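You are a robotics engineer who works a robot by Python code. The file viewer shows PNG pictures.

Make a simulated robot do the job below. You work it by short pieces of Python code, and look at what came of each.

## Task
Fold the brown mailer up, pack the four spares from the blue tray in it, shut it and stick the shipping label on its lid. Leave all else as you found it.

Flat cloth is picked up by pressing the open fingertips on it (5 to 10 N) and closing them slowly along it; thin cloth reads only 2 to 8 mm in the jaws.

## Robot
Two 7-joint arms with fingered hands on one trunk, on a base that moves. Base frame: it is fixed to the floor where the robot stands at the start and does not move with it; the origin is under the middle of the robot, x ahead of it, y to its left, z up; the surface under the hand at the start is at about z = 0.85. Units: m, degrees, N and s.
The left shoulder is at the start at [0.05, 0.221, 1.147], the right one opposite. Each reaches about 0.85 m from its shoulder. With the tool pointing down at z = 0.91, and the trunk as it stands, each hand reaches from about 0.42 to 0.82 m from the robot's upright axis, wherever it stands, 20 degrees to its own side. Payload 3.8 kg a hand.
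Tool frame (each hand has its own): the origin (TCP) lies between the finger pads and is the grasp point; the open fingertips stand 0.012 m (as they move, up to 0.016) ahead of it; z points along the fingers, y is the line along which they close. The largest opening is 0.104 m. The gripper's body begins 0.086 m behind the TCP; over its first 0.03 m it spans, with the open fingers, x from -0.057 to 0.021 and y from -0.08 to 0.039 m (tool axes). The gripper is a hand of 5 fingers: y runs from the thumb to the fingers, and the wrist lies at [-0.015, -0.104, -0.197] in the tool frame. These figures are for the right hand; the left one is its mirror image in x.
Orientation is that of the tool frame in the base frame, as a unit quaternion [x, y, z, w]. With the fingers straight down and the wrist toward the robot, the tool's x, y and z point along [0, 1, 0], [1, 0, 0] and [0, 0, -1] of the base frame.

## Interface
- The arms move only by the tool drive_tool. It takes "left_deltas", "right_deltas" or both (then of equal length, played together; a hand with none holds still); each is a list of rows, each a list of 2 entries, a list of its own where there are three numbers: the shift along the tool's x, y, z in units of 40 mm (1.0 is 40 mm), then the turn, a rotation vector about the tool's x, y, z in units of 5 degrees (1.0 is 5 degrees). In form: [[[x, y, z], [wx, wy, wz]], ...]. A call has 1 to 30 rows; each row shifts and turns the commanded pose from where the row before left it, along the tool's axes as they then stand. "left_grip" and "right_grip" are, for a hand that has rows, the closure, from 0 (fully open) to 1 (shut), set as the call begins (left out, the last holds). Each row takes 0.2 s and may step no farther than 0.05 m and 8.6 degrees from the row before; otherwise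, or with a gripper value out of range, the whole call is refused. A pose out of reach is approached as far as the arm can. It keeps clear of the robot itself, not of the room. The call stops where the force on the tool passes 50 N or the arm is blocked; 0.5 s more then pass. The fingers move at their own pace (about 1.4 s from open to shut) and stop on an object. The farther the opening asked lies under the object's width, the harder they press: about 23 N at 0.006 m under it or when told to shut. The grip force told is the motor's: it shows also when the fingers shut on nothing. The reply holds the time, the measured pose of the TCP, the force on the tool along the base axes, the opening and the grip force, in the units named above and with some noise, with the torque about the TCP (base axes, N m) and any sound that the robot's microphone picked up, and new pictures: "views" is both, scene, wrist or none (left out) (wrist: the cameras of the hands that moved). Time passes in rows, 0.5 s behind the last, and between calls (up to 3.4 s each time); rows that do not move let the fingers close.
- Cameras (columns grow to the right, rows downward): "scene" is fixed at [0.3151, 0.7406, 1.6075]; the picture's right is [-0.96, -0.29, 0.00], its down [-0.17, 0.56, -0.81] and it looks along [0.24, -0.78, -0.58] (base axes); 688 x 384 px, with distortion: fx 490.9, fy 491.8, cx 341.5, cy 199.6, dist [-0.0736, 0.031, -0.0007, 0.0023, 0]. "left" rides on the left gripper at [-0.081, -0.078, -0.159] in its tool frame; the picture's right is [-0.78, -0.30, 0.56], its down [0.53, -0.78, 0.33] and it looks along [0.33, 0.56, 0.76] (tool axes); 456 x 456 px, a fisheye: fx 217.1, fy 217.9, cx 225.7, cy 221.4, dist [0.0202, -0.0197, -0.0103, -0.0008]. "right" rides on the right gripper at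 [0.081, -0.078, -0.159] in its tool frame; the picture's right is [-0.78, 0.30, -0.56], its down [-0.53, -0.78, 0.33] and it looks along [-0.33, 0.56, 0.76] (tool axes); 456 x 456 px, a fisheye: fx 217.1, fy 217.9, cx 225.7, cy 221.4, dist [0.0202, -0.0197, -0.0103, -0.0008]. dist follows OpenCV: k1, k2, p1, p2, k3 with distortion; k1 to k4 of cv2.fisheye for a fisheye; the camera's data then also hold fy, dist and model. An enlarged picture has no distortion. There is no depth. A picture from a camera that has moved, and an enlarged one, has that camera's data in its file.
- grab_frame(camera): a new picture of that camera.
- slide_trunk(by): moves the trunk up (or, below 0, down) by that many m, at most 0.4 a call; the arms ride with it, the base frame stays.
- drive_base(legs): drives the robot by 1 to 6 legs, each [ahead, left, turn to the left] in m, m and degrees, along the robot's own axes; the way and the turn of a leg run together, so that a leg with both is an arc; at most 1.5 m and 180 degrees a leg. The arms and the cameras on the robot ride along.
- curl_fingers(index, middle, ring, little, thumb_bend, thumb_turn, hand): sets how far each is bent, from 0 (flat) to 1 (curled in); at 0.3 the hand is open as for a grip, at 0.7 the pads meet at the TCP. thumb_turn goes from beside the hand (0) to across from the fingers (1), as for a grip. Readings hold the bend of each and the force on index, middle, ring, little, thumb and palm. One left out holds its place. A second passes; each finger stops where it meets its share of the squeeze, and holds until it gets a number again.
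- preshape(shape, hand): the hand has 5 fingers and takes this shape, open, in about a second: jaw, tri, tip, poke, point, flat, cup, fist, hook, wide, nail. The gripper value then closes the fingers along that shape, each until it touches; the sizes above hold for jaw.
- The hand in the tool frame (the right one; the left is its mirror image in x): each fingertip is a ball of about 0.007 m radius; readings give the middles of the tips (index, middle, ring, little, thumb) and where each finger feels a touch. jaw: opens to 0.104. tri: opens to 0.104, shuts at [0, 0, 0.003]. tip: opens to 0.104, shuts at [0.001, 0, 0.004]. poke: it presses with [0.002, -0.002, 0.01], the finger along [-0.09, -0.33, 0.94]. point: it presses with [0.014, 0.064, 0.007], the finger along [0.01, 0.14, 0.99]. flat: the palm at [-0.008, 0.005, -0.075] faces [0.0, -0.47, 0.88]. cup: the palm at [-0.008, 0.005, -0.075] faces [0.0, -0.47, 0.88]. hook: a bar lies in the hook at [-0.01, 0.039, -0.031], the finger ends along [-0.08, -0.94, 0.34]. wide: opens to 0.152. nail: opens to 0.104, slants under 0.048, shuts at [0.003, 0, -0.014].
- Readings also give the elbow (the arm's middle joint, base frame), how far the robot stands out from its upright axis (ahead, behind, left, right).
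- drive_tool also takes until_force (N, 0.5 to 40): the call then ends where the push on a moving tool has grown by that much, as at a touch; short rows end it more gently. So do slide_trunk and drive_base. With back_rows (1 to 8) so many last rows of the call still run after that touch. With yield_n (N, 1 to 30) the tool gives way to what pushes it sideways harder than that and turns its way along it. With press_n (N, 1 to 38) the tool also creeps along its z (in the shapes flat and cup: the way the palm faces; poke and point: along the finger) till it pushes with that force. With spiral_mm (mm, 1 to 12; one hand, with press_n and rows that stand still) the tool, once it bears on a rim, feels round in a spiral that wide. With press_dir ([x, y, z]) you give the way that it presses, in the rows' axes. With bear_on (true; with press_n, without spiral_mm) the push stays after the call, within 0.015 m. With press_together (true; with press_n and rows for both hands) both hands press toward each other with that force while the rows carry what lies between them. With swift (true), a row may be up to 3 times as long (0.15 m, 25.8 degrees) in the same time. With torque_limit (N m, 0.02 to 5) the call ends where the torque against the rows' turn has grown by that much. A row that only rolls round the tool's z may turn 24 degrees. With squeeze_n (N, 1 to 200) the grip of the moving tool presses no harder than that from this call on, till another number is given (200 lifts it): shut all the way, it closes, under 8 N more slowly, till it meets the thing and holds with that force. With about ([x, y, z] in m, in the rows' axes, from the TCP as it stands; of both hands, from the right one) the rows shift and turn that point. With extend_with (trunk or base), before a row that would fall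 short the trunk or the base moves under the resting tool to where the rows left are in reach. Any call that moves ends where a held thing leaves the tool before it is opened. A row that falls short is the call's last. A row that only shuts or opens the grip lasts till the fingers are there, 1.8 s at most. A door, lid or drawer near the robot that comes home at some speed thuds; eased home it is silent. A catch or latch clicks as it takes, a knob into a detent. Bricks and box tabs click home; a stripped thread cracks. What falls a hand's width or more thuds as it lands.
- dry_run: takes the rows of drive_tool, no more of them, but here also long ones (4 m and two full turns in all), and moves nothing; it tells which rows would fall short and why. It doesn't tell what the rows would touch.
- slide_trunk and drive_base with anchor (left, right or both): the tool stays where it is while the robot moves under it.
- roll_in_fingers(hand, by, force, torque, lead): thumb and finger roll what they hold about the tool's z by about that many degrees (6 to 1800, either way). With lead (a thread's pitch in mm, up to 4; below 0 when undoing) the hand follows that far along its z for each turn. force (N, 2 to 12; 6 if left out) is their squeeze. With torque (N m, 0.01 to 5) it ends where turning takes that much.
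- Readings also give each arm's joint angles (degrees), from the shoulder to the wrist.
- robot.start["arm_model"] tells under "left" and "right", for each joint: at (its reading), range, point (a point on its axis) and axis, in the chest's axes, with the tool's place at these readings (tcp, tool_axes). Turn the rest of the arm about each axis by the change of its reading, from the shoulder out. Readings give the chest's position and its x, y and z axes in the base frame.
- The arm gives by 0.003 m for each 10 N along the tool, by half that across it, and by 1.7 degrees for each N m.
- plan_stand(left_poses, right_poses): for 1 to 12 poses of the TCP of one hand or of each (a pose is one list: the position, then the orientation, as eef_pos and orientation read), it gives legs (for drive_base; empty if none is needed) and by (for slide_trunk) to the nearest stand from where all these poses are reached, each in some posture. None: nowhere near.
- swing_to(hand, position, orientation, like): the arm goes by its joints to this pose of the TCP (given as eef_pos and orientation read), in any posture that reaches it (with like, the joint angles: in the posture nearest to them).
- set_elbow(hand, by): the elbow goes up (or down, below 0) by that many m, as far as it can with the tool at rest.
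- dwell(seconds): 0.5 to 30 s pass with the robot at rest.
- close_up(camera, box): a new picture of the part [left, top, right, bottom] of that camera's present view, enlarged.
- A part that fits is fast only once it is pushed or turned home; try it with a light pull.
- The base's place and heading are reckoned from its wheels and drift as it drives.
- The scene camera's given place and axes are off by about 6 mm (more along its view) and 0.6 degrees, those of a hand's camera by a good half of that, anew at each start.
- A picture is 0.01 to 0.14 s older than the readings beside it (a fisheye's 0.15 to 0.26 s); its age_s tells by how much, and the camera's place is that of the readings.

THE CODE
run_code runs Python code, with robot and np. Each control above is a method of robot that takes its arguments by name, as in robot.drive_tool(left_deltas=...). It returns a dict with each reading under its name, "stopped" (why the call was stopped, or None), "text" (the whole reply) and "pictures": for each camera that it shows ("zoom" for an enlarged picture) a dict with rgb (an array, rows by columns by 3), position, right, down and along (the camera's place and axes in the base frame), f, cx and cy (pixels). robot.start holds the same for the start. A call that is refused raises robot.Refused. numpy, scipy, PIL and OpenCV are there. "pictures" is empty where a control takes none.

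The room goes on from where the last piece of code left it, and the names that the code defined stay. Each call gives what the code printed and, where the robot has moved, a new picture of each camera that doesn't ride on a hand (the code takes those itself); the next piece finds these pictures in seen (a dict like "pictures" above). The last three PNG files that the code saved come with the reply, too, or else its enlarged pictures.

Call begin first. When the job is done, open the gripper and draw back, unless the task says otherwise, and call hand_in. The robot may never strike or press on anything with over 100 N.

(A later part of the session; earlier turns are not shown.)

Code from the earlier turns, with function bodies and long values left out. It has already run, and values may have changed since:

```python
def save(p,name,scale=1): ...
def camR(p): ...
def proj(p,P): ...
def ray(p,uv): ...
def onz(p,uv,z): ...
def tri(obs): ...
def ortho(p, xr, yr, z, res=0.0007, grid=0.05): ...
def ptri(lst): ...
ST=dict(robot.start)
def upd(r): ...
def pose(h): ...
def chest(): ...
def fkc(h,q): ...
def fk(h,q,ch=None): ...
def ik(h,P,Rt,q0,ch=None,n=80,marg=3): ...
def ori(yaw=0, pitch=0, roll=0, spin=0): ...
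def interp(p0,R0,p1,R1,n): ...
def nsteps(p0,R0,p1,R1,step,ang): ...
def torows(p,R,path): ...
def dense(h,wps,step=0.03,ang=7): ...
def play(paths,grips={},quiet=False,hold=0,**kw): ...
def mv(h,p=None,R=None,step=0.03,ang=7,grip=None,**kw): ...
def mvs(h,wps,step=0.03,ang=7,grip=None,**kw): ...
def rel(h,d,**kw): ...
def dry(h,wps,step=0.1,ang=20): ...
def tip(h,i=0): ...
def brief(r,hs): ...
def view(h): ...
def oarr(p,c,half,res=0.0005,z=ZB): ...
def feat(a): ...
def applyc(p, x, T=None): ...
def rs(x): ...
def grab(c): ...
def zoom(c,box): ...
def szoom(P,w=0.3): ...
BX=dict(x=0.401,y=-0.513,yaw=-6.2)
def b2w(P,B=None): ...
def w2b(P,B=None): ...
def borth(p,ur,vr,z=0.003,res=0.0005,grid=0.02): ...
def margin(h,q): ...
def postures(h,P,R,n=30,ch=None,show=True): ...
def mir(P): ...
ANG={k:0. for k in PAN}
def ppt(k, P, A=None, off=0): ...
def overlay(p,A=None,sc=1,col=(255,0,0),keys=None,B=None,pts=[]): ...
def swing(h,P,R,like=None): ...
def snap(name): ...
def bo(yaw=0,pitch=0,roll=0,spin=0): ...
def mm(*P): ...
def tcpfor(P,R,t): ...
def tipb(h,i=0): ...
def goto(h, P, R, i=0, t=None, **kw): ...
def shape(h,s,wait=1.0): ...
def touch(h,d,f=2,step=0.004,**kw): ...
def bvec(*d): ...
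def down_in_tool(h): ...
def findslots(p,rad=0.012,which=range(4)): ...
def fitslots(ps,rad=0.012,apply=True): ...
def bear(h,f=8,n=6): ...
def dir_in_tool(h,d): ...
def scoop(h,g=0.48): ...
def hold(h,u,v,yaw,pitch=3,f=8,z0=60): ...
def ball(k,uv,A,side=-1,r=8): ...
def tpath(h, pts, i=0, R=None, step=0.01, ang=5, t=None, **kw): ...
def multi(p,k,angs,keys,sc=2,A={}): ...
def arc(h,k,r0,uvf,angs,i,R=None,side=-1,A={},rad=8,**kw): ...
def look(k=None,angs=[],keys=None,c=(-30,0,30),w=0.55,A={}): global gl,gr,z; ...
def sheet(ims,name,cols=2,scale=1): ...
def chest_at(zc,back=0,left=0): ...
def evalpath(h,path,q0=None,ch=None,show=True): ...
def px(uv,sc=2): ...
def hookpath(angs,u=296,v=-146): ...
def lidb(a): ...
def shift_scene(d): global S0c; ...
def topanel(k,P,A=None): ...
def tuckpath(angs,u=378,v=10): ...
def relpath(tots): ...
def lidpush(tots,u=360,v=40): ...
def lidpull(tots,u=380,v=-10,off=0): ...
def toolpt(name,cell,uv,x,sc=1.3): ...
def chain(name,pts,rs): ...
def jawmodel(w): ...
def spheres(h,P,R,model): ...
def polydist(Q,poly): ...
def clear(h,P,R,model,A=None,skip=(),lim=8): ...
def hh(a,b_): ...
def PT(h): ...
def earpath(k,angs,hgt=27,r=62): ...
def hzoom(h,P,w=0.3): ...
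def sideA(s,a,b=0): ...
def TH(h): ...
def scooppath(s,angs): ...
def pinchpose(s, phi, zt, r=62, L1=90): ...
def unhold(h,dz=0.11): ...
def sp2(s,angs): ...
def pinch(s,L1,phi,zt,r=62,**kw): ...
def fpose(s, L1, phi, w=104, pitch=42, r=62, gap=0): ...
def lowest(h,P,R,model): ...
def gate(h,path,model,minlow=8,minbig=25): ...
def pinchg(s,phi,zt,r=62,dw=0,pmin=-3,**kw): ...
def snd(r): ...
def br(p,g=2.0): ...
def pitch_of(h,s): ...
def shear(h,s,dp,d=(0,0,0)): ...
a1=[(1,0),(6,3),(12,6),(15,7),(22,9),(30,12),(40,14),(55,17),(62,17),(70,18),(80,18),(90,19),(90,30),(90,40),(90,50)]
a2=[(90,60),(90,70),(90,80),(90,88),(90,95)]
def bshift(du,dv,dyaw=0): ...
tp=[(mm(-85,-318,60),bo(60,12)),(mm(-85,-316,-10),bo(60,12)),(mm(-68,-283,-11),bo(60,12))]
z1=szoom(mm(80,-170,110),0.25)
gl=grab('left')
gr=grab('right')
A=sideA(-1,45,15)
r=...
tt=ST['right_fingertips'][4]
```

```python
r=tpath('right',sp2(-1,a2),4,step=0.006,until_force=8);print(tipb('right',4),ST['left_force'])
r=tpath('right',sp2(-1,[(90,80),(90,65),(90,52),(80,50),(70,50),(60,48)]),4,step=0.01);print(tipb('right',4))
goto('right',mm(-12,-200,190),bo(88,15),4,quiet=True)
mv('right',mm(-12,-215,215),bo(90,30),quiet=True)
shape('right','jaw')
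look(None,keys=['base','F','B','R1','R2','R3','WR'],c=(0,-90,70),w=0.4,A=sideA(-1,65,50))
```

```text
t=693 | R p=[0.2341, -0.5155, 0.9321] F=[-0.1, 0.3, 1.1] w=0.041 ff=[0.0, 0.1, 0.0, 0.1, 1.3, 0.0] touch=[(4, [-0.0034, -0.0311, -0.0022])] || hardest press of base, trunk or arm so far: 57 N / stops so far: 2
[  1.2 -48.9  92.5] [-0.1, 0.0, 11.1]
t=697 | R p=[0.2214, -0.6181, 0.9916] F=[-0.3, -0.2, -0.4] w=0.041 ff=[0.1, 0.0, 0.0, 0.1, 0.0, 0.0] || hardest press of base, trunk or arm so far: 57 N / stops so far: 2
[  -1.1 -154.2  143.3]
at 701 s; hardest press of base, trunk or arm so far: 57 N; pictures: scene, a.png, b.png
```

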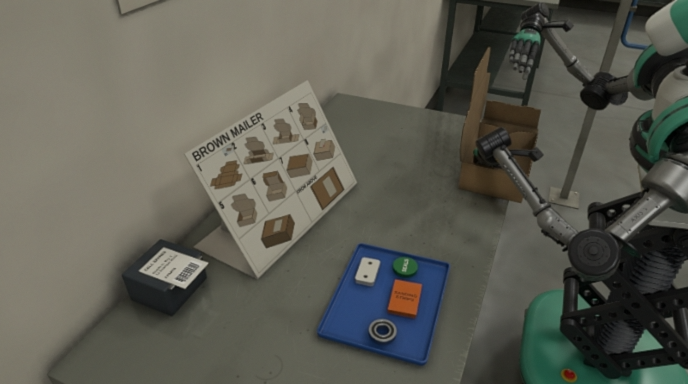

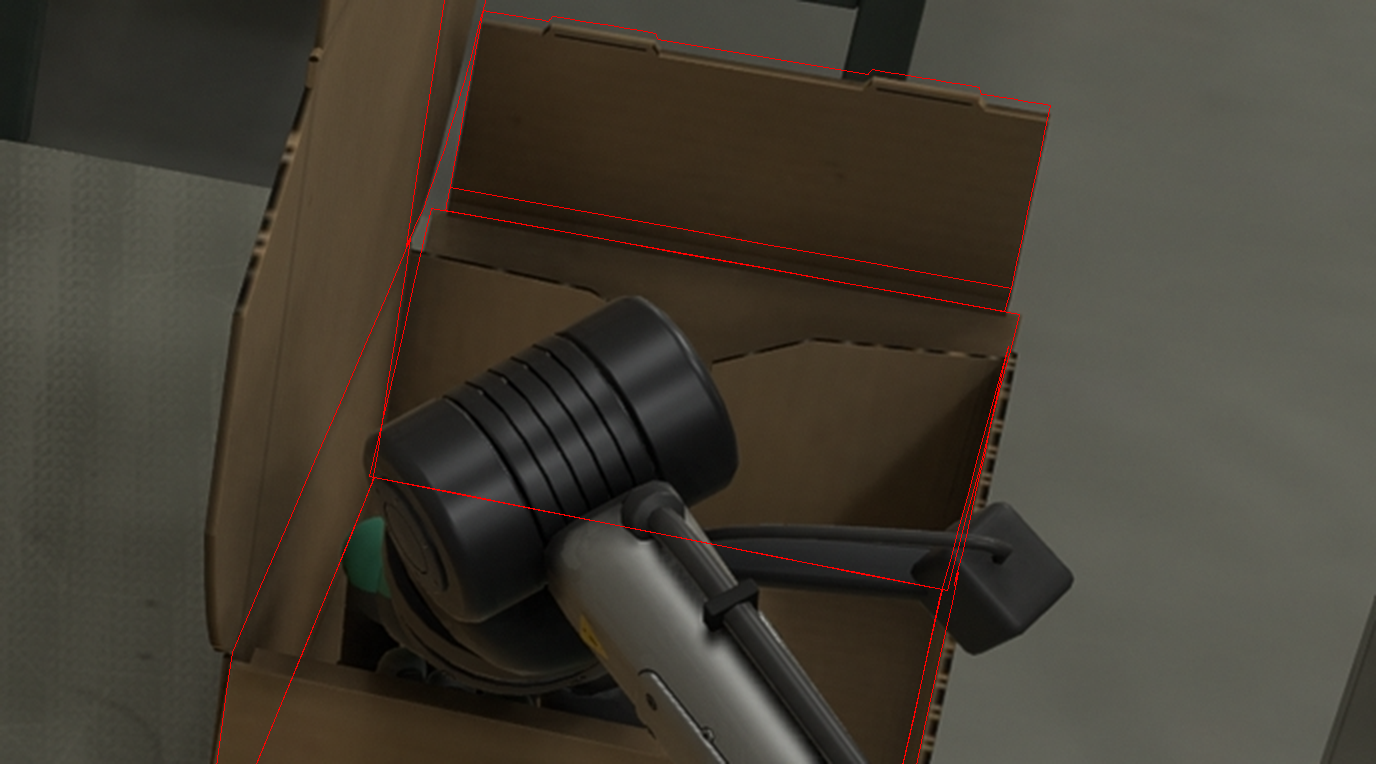

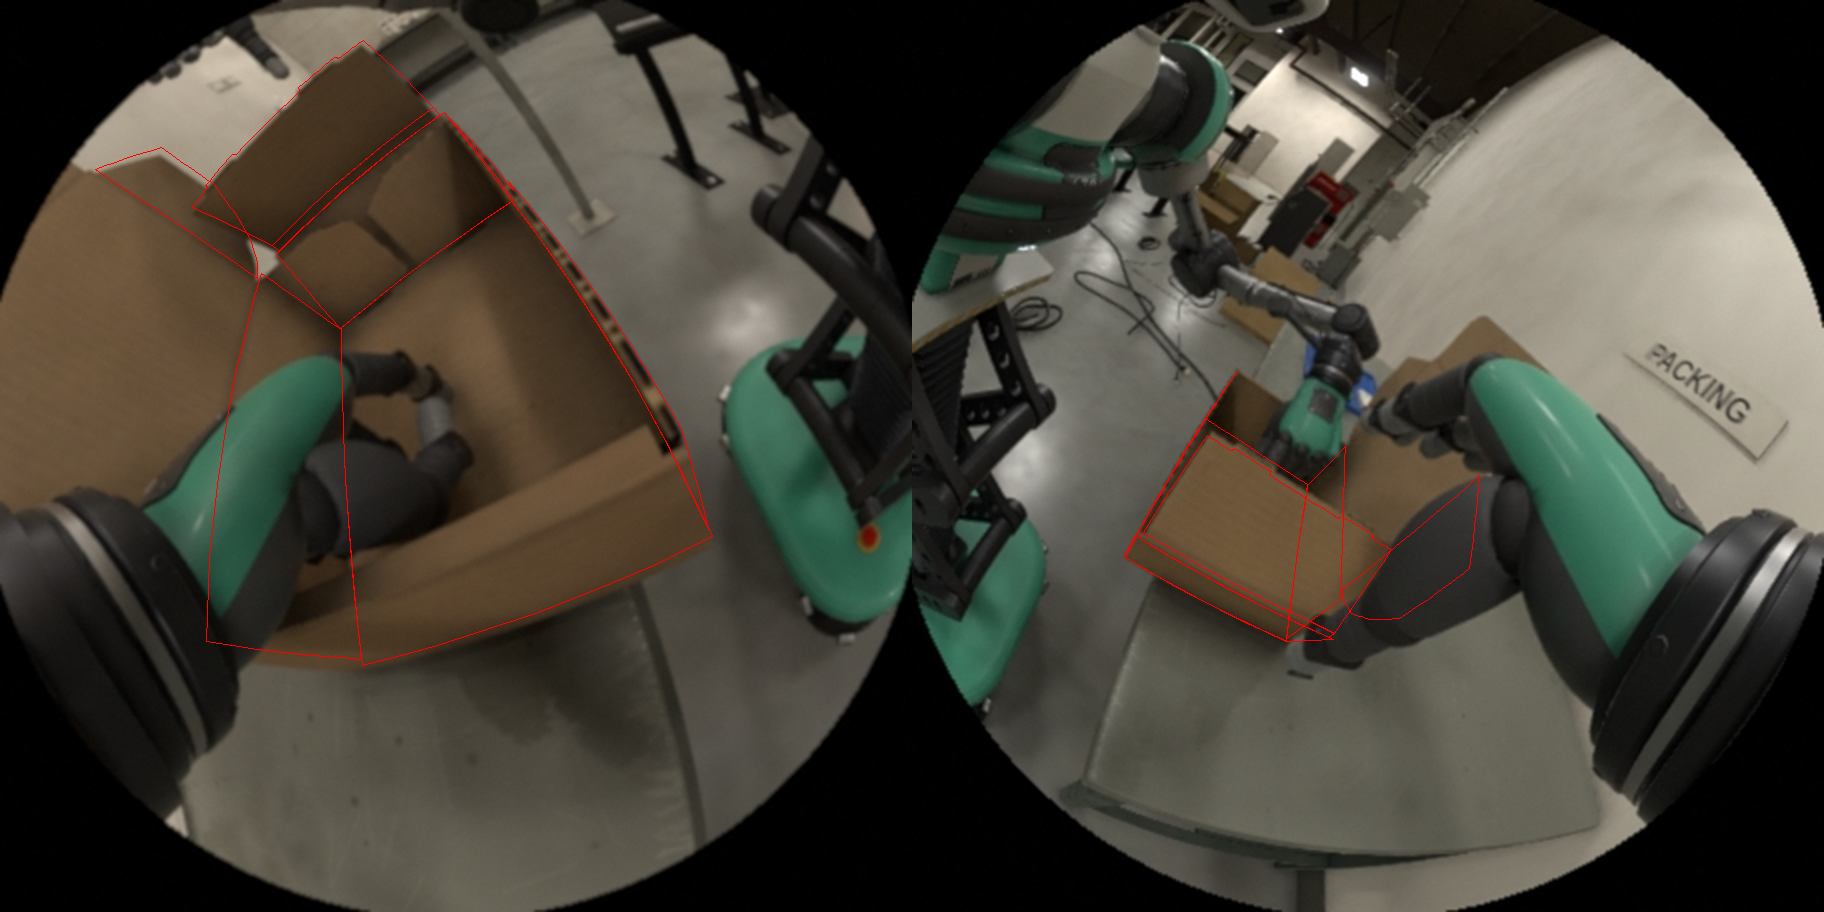

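```python
path=[]
for L1,phi,gap in [(65,50,25),(65,50,0),(75,50,0),(85,52,0),(90,58,0),(90,66,0),(90,75,0)]:
    T,R,A=fpose(-1,L1,phi,gap=gap);path.append((T,R))
    print(L1,phi,lowest('right',T,R,jawmodel(104)),clear('right',T,R,jawmodel(104),A),hh(('right',T,R,jawmodel(104)),('left',*pose('left'),'point')))
for phi,zt,r in [(75,45,62),(90,42,62),(110,40,62),(130,38,62),(150,34,60),(165,30,56)]:
    T,R,w,pt,A=pinchpose(-1,phi,zt,r);path.append((T,R));print(phi,hh(('right',T,R,jawmodel(w)),('left',*pose('left'),'point')))
o=evalpath('right',path)
assert max(x[0] for x in o)<0.002
pa=dense('right',path[:1],0.015,5);gate('right',pa,jawmodel(104))
play({'right':pa},{'right':0.0},squeeze_n=15)
pa=dense('right',path[1:7],0.005,3);gate('right',pa,jawmodel(104))
r=play({'right':pa},{'right':0.0},until_force=10)
if not r['stopped']:
  for phi,zt in [(75,45),(85,43),(95,42),(105,40),(115,39),(130,38)]:
    r=pinchg(-1,phi,zt)
    if r['stopped'] or np.linalg.norm(ST['right_force'])>8:break
look(None,keys=['base','F','B','R1','R2','R3'],c=(0,-90,70),w=0.4,A=sideA(-1,90,phi))
```

```text
65 50 (np.float64(65.0), np.float64(144.0)) [] midE/idx1 196
65 50 (np.float64(54.0), np.float64(133.0)) ['R3-midE -0'] midE/idx1 172
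75 50 (np.float64(55.0), np.float64(134.0)) ['R3-idxE -0'] midE/idx0 151
85 52 (np.float64(50.0), np.float64(129.0)) ['R3-idxE 0'] midE/idx0 126
90 58 (np.float64(41.0), np.float64(120.0)) ['R3-idxE -0'] midE/idx0 108
90 66 (np.float64(34.0), np.float64(113.0)) ['R3-idxE -0'] midE/idx0 99
90 75 (np.float64(25.0), np.float64(104.0)) ['R3-idxE 0'] midE/idx0 90
75 midE/idx0 90
90 midE/idx1 77
110 midE/idx1 67
130 midE/idx2 67
150 mid2/idx2 75
165 mid2/idx2 87
  maxerr 0.000 minmargin 19 first [ 22.  35.  10. 102. 116. -96. -62.] last [ 38.  37. -24. 115.  79. -94. -42.] err 
t=703 | R p=[0.1996, -0.7094, 0.9645] F=[0.8, 0.0, -0.8] w=0.103 ff=[0.0, 0.0, 0.0, 0.0, 0.0, 0.1] || hardest press of base, trunk or arm so far: 57 N / stops so far: 2
t=709 | R p=[0.211, -0.6102, 0.9252] F=[0.4, 0.0, 1.4] w=0.1038 ff=[0.1, 0.8, 0.0, 0.1, 0.0, 0.0] touch=[(1, [-0.01, 0.0569, 0.0096])] || hardest press of base, trunk or arm so far: 57 N / stops so far: 2
75 w cmd 82 got 0.0771 pitch 42 [-0.6, -2.9, 0.9] [0.5, 0.2, 0.0, 0.1, 1.9, 0.0] other [0.2, 2.2, 11.4] [ -0.9 -62.2 111.7] [ -12.5 -130.9   49.3] []
85 w cmd 80 got 0.0756 pitch 37 [0.1, -1.4, 1.8] [0.8, 0.6, 0.1, 0.1, 1.3, 0.0] other [-0.5, 3.3, 11.1] [  0.1 -60.5  99.2] [ -10.7 -132.8   45.9] []
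95 w cmd 75 got 0.0742 pitch 31 [0.7, 0.4, 2.2] [0.5, 0.4, 0.5, 0.0, 0.3, 0.0] other [-0.6, 2.8, 11.5] [ -2.7 -55.9  89. ] [ -13.4 -131.2   44.2] []
105 w cmd 71 got 0.0631 pitch 26 [0.4, -0.2, 1.6] [1.4, 0.5, 0.0, 0.1, 2.0, 0.1] other [0.4, 4.5, 11.8] [ -0.6 -60.3  76.9] [ -12.3 -130.4   44.1] []
115 w cmd 65 got 0.0642 pitch 20 [-0.3, 0.8, 2.0] [1.2, 0.1, 0.1, 0.0, 0.0, 0.1] other [-0.7, 4.9, 12.0] [  0.  -59.8  66.2] [ -12.1 -134.    39.4] []
130 w cmd 55 got 0.0505 pitch 10 [1.0, 0.1, 1.6] [1.5, 0.1, 0.1, 0.1, 0.7, 0.0] other [-0.2, 2.7, 10.2] [ -1.5 -65.4  53.6] [ -12.7 -132.4   42. ] []
at 716 s; hardest press of base, trunk or arm so far: 57 N; pictures: scene, a.png, b.png
```

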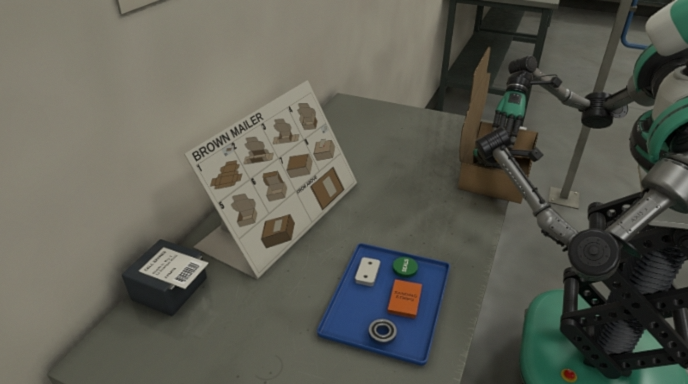

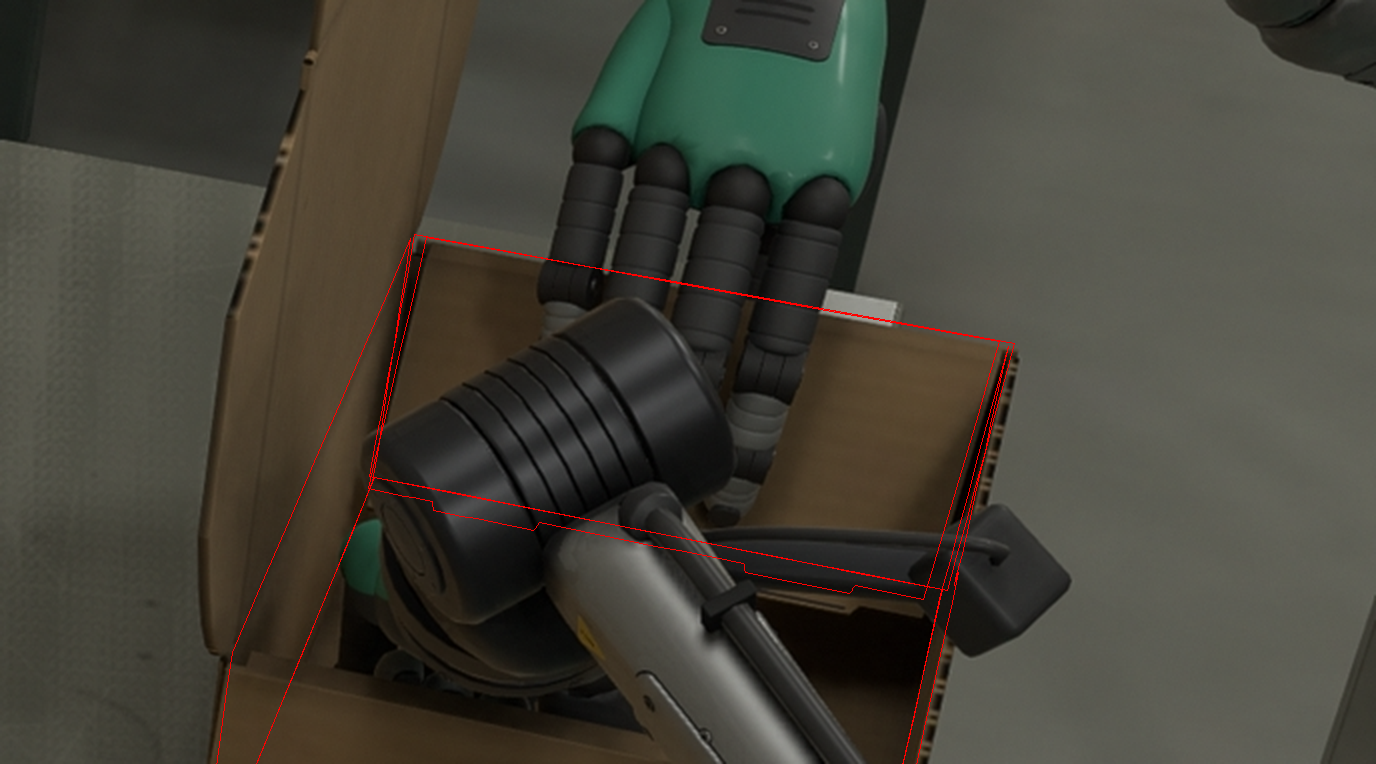

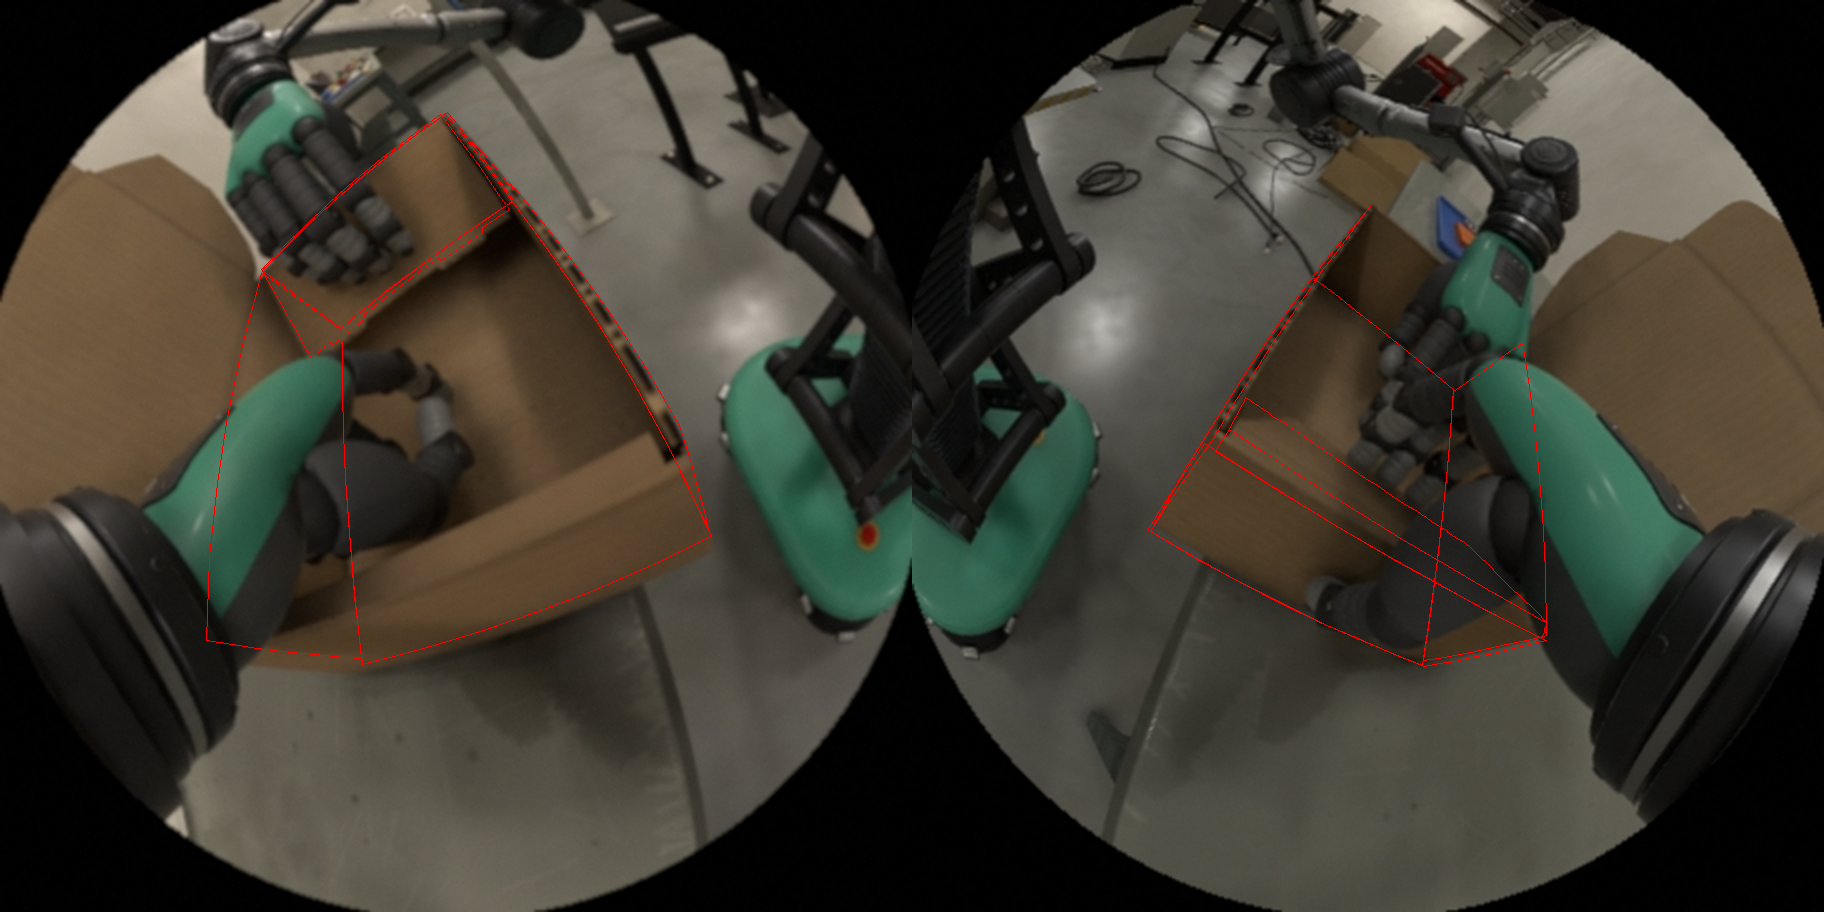

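```python
for phi,zt,rr in [(142,35,62),(153,31,61),(163,29,60)]:
    r=pinchg(-1,phi,zt,rr)
    if r['stopped'] or np.linalg.norm(ST['right_force'])>10:break
p,R=pose('right')
r=play({'right':interp(p,R,p+bvec(0,-2,1.5),R,3)},{'right':1.0},hold=5,squeeze_n=200);print(snd(r))
for i in range(3):
    r=shear('right',-1,4,(0,-1.5,0))
    if ST['right_grip_width']<0.012:break
z1=hzoom('left',mm(-45,-112,5),0.075);z2=hzoom('left',mm(45,-112,5),0.075)
sheet([br(z1,2.6),br(z2,2.2)],'a.png',scale=2)
```

```text
142 w cmd 47 got 0.0422 pitch 4 [-0.5, -0.2, 2.4] [1.8, 0.1, 0.0, 0.0, 1.1, 0.0] other [0.8, 2.1, 11.0] [ -0.6 -74.7  39.8] [ -12.3 -131.1   35.8] []
153 w cmd 37 got 0.0322 pitch 1 [0.8, 0.9, 1.2] [1.5, 0.0, 0.0, 0.0, 1.5, 0.1] other [-0.8, 1.5, 10.4] [ -1.3 -83.5  32.1] [ -12.3 -130.    33.2] []
163 w cmd 28 got 0.0274 pitch -3 [-1.2, 0.3, 5.3] [5.6, 1.8, 0.5, 0.0, 6.2, 0.0] other [-0.3, 3.1, 12.7] [ -0.4 -91.   29.1] [ -11.  -131.4   31.6] []
t=723 | R p=[0.2094, -0.6142, 0.8823] F=[-1.8, 0.2, 0.0] w=0.0212 ff=[10.7, 5.3, 1.2, 0.0, 16.5, 0.0] touch=[(0, [0.0063, 0.013, 0.0044]), (1, [-0.011, 0.0128, 0.0046]), (2, [-0.0262, 0.0125, 0.0012]), (4, [0.0001, -0.0097, 0.0011])] || hardest press of base, trunk or arm so far: 57 N / stops so far: 2
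[]
pitch 0.8 w 0.0179 [0.8, -2.9, 1.0] [-0.03, 0.0, -0.03] [9.3, 3.6, 0.3, 0.1, 16.8, 0.0] [ -17.3 -103.3   30.1] [ -10.2 -129.9   31.3] [-0.5, 1.7, 10.4] []
pitch 4.8 w 0.0115 [-0.1, -4.8, -0.6] [-0.06, 0.03, 0.03] [8.6, 3.5, 0.0, 0.5, 17.1, 0.0] [ -16.2 -110.9   30.8] [ -10.5 -129.9   31.5] [-0.3, 3.1, 11.8] []
at 726 s; hardest press of base, trunk or arm so far: 57 N; pictures: scene, a.png
```

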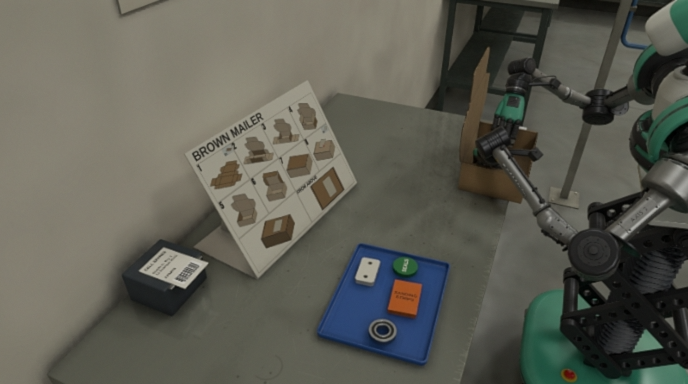

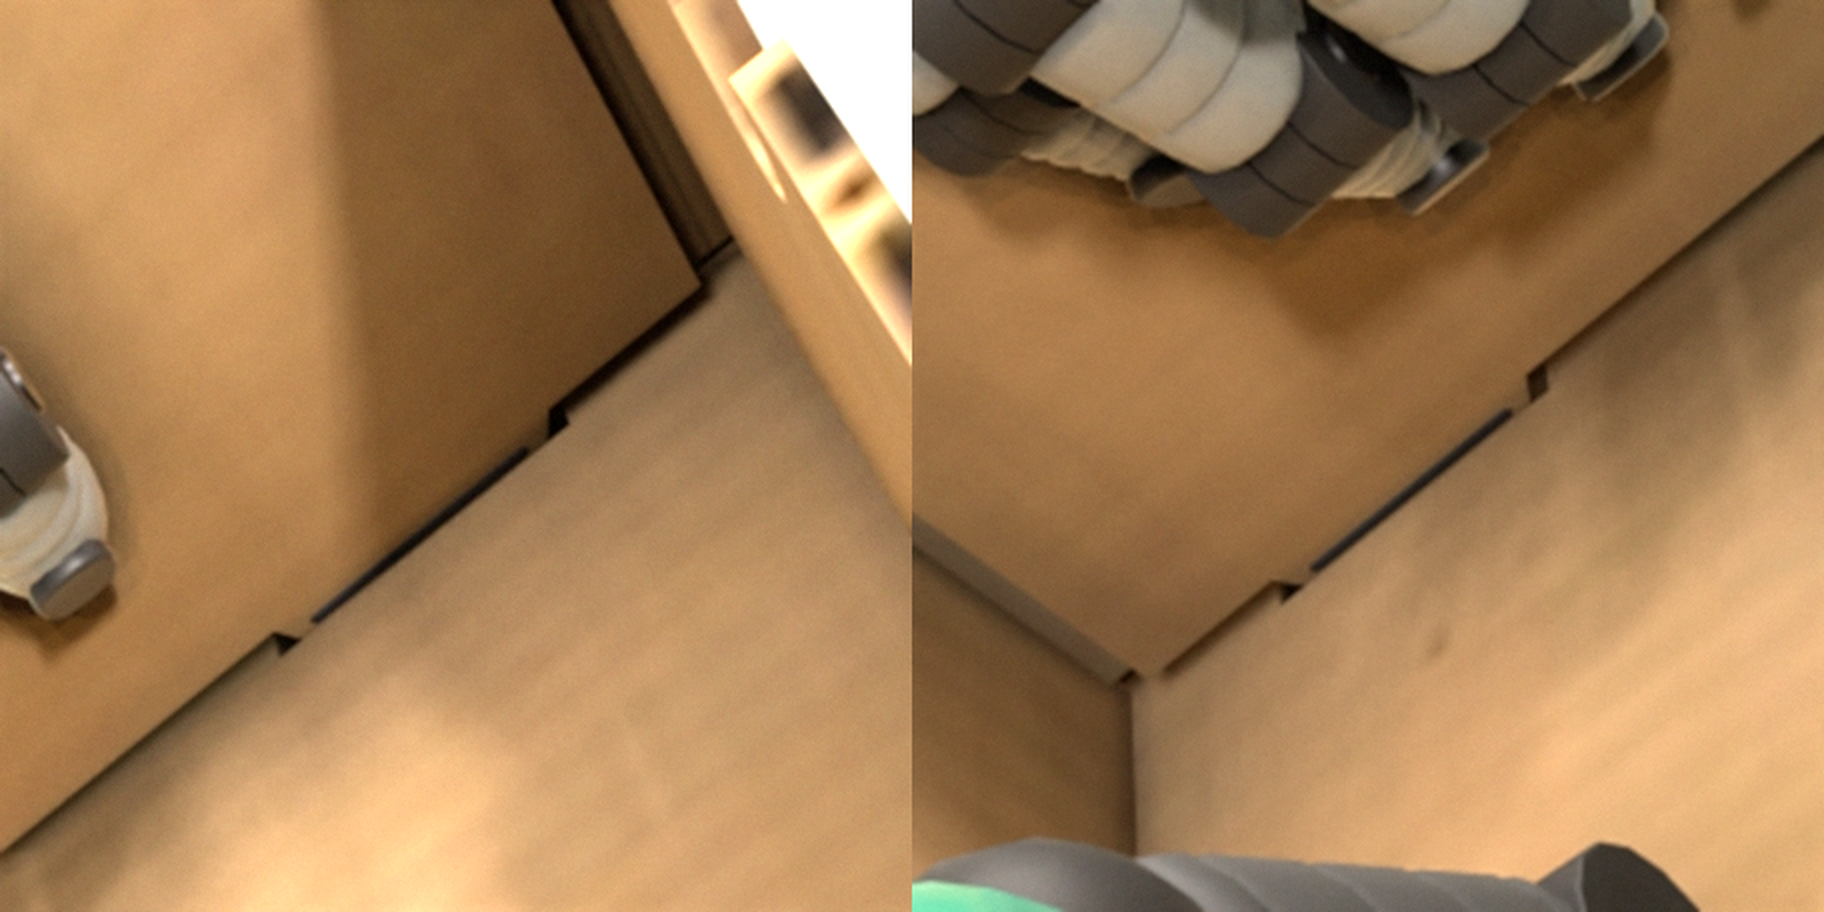

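```python
r=shear('right',-1,-4,(0,-1.5,0))
r=shear('right',-1,-4,(0,-1.5,-1.5))
r=shear('right',-1,0,(0,-1,-2))
r=shear('right',-1,0,(0,0,-1.5))
r=shear('right',-1,0,(0,0,2))
r=play({'right':[]},{'right':0.68},hold=6);print(snd(r))
z1=hzoom('left',mm(-45,-112,5),0.075);z2=hzoom('left',mm(45,-112,5),0.075)
sheet([br(z1,2.6),br(z2,2.2)],'a.png',scale=2)
```

```text
pitch 1.0 w 0.0099 [-1.5, -0.9, 0.2] [0.03, 0.05, 0.06] [9.1, 4.1, 0.1, 0.8, 16.1, 0.0] [ -15.1 -111.7   30.9] [ -10.6 -129.7   32.3] [0.1, 1.7, 10.9] []
pitch -3.2 w 0.0088 [2.5, -0.1, 3.0] [0.05, 0.0, -0.05] [11.6, 6.1, 0.2, 0.1, 17.3, 0.1] [ -16.7 -110.7   28.4] [ -10.5 -129.5   31.6] [0.0, 1.1, 11.9] []
pitch -3.1 w 0.0082 [1.1, 1.3, 6.6] [0.04, 0.0, -0.04] [12.0, 6.9, 0.0, 0.0, 17.1, 0.0] [ -16.6 -110.7   28.4] [ -10.4 -129.5   31.5] [0.7, 0.1, 10.3] ['heard: click, click']
pitch -3.0 w 0.0082 [0.3, 3.7, 8.9] [0.08, 0.0, -0.01] [12.7, 8.1, 0.0, 0.0, 17.3, 0.0] [ -16.5 -110.9   28.2] [ -10.4 -129.7   31.2] [1.1, 0.1, 12.3] ['heard: click, click, click, click']
pitch -3.2 w 0.0082 [1.3, 2.8, 6.4] [0.05, 0.0, 0.02] [12.5, 7.9, 0.0, 0.1, 17.2, 0.0] [ -16.5 -110.9   28.2] [ -10.4 -129.7   31.4] [1.6, 1.3, 11.4] []
t=739 | R p=[0.2108, -0.6205, 0.8835] F=[-0.5, 0.1, -0.2] w=0.0327 ff=[0.1, 0.0, 0.1, 0.0, 0.0, 0.1] || heard: click, click / hardest press of base, trunk or arm so far: 57 N / stops so far: 2
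['heard: click, click']
at 739 s; hardest press of base, trunk or arm so far: 57 N; pictures: scene, a.png
```

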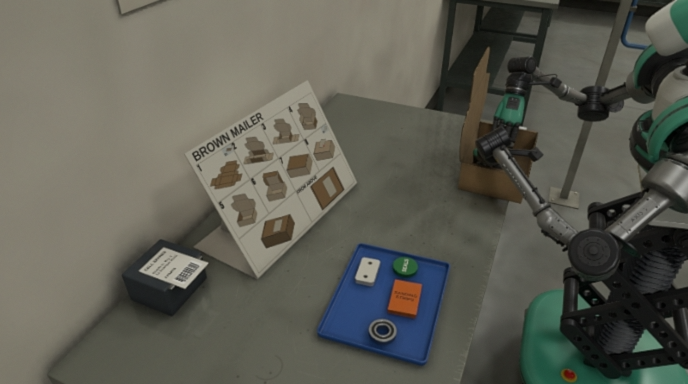

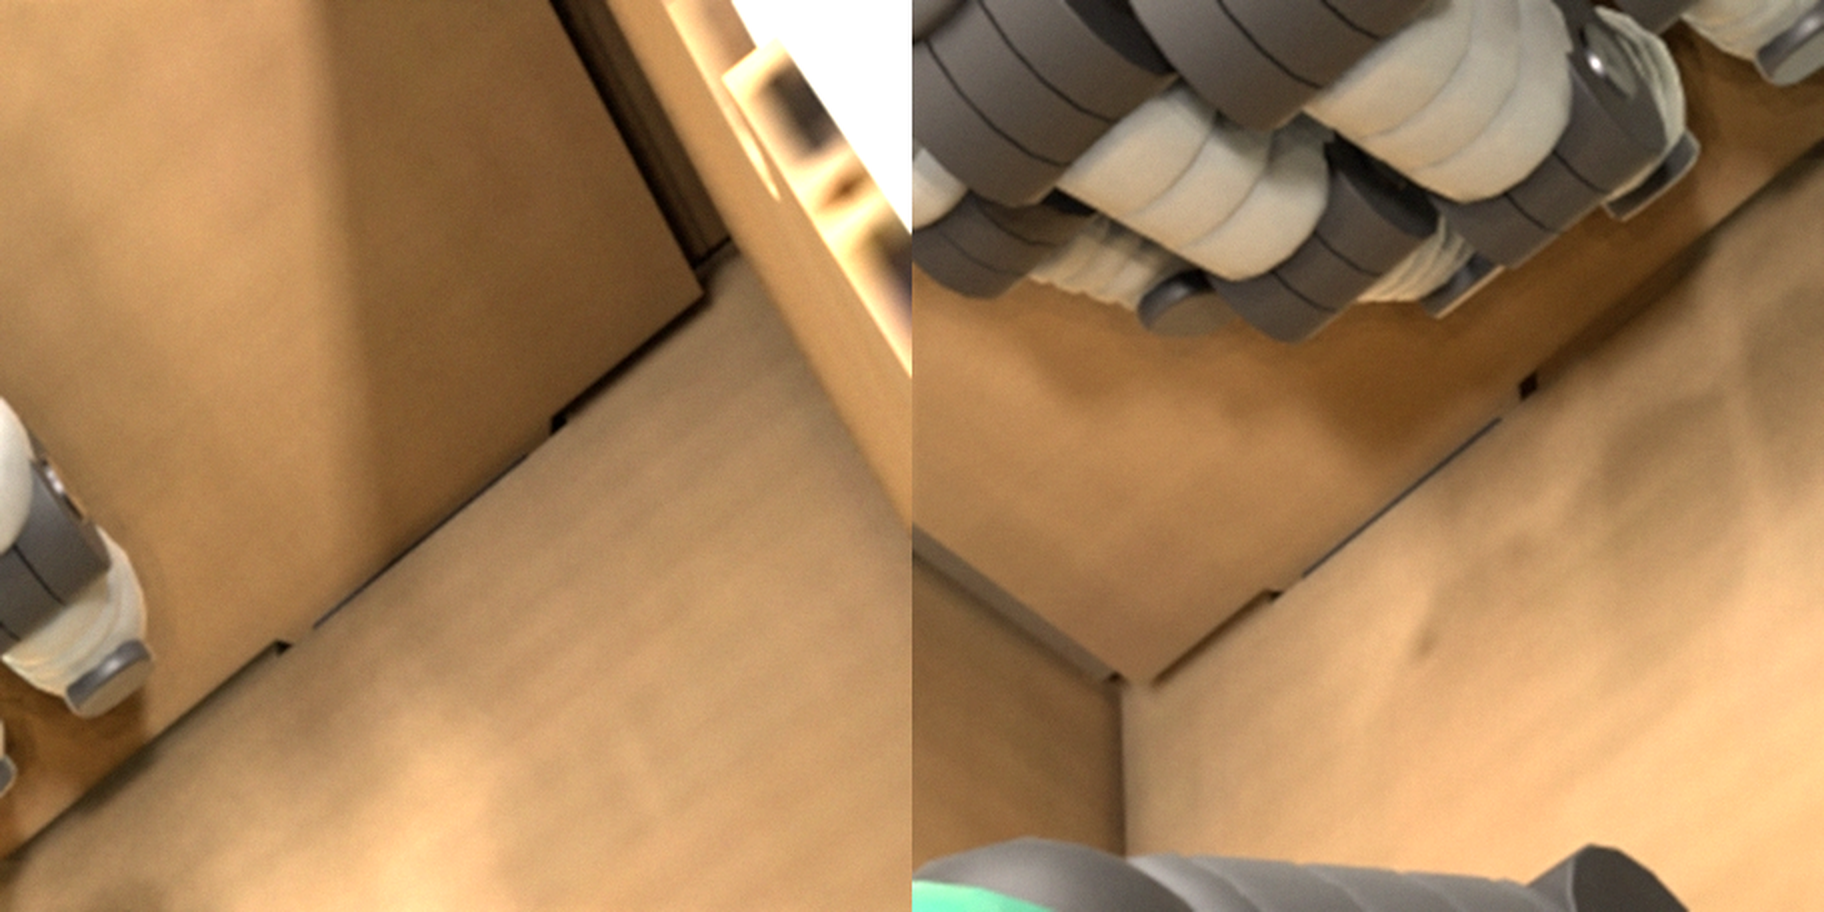

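```python
ANG.update(R1=90,R2=90,R3=90,FR=90,BR=90,B=89,WR=2)
unhold('left',0.14)
mv('left',mm(-40,330,200),bo(-60,5),quiet=True)
shape('left','jaw')
p,R=pose('right')
evalpath('right',[(p+bvec(80*k,130*k,0),R) for k in (0,.33,.66,1)])
print(w2b(p)*1000,pitch_of('right',-1))
look(None,c=(0,0,70),w=0.5)
```

```text
maxerr 0.000 minmargin 19 first [ 39.  37. -25. 115.  77. -96. -41.] last [ 57.  15. -39.  89.  66. -92. -40.] err 
[ -10.5876 -121.934    33.7   ] -3.216887716366968
at 746 s; hardest press of base, trunk or arm so far: 57 N; pictures: scene, a.png, b.png
```

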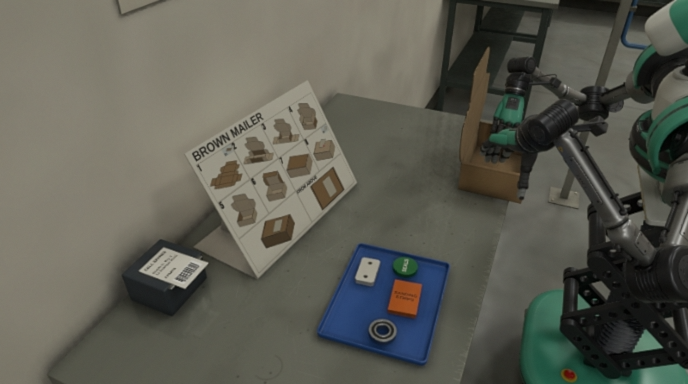

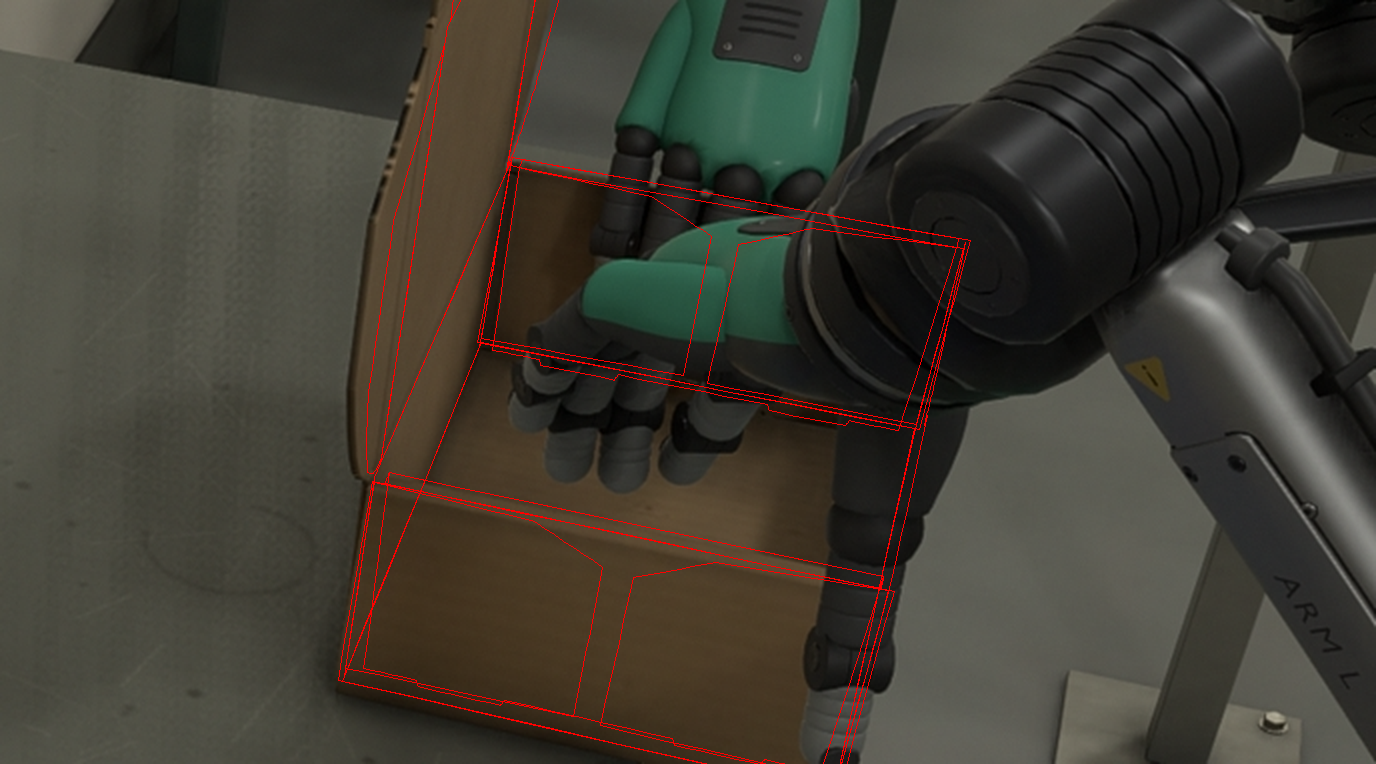

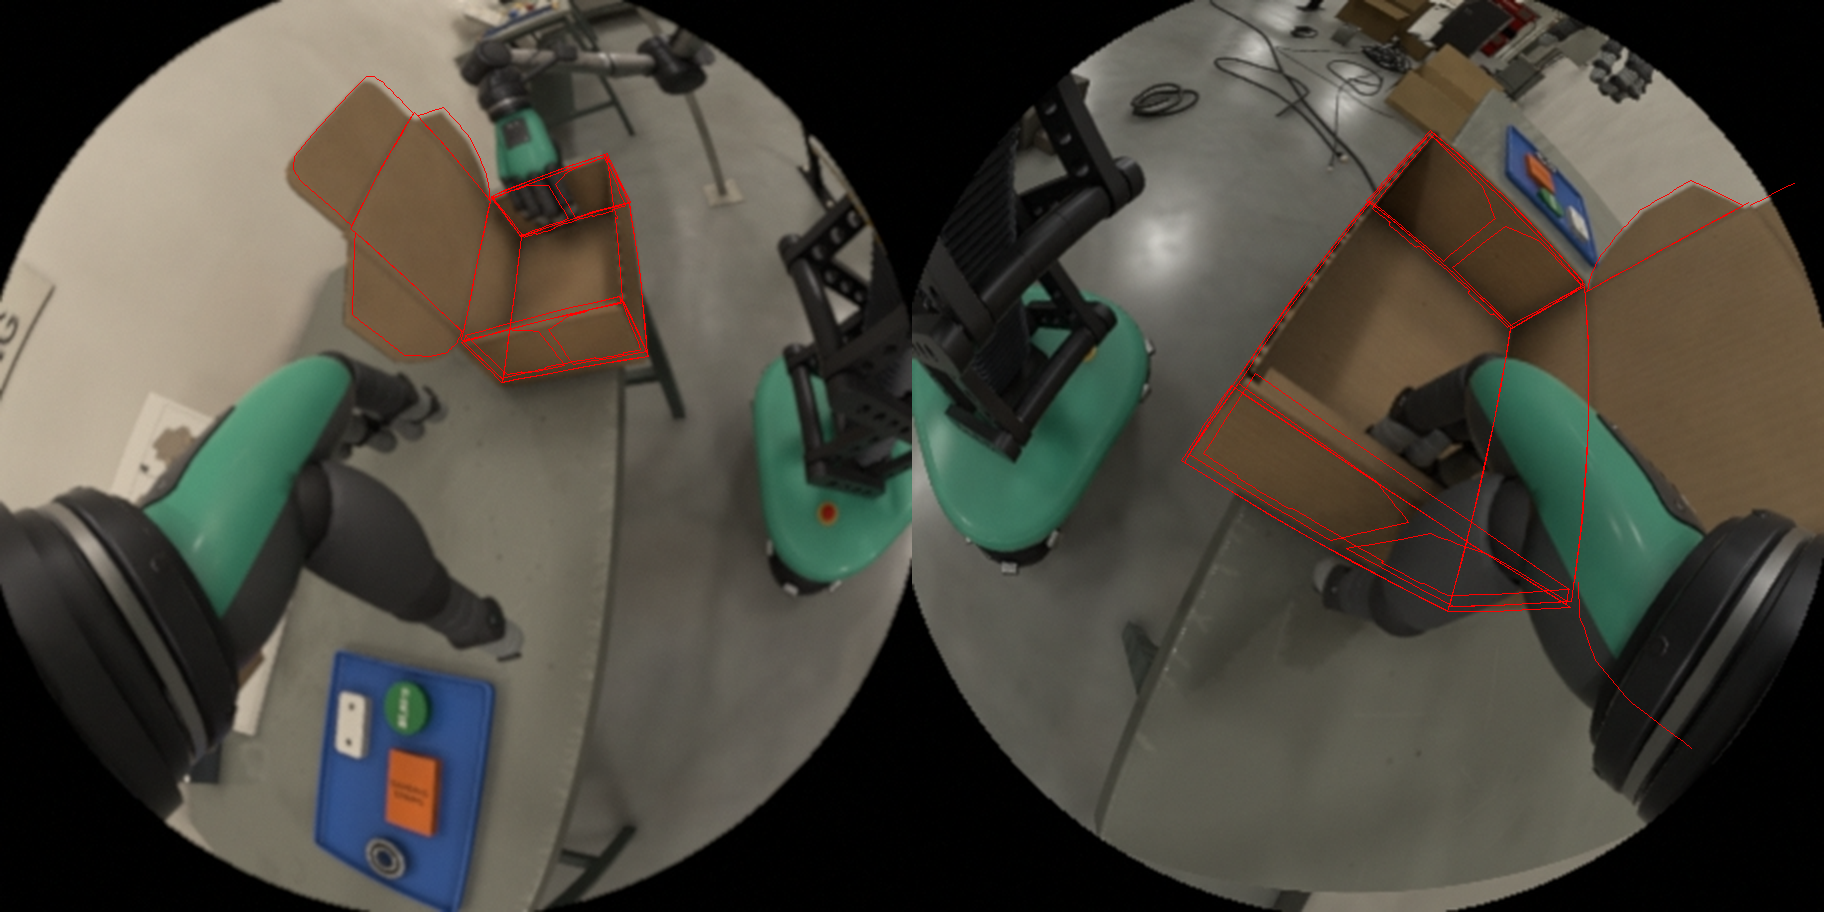

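```python
mv('left',mm(-20,450,200),bo(-45,3),quiet=True)
mv('right',mm(-10,-120.5,45),bo(90,0),step=0.005,quiet=True)
r=play({'right':[]},{'right':1.0},hold=8,squeeze_n=9)
p,R=pose('right')
r=mvs('right',[(p+bvec(50,20,0.5),R),(p+bvec(80,130,0.5),R)],step=0.008,until_force=6);print(snd(r))
p2,R2=pose('right');d=p2-p;BX['x']+=d[0];BX['y']+=d[1];bshift(0,1)
r=play({'right':[]},{'right':0.65},hold=6)
rel('right',[0,0,0.09],step=0.02,quiet=True)
mv('right',mm(-60,-200,200),bo(70,5),quiet=True)
look(None,c=(0,0,70),w=0.5)
```

```text
t=751 | R p=[0.2116, -0.6179, 0.8944] F=[-0.5, -0.5, 0.1] w=0.0051 ff=[4.8, 2.0, 2.0, 0.1, 8.6, 0.0] touch=[(0, [0.0069, 0.0057, 0.0041]), (1, [-0.0093, 0.0035, 0.0044]), (2, [-0.0272, 0.0028, 0.0013]), (4, [-0.0004, -0.0053, 0.0033])] || hardest press of base, trunk or arm so far: 57 N / stops so far: 2
t=758 | R p=[0.3056, -0.498, 0.893] F=[0.2, -1.2, 1.4] w=0.0045 ff=[5.8, 1.1, 1.5, 0.0, 9.1, 0.0] touch=[(0, [0.006, 0.0065, 0.0045]), (1, [-0.0094, 0.003, 0.0043]), (2, [-0.0268, 0.0011, -0.0001]), (4, [0.0001, -0.0053, 0.0028])] || hardest press of base, trunk or arm so far: 57 N / stops so far: 2
[]
t=761 | R p=[0.306, -0.4978, 0.8934] F=[0.3, -0.2, -0.8] w=0.0343 ff=[0.1, 0.0, 0.1, 0.0, 0.0, 0.0] || hardest press of base, trunk or arm so far: 57 N / stops so far: 2
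at 764 s; hardest press of base, trunk or arm so far: 57 N; pictures: scene, a.png, b.png
```

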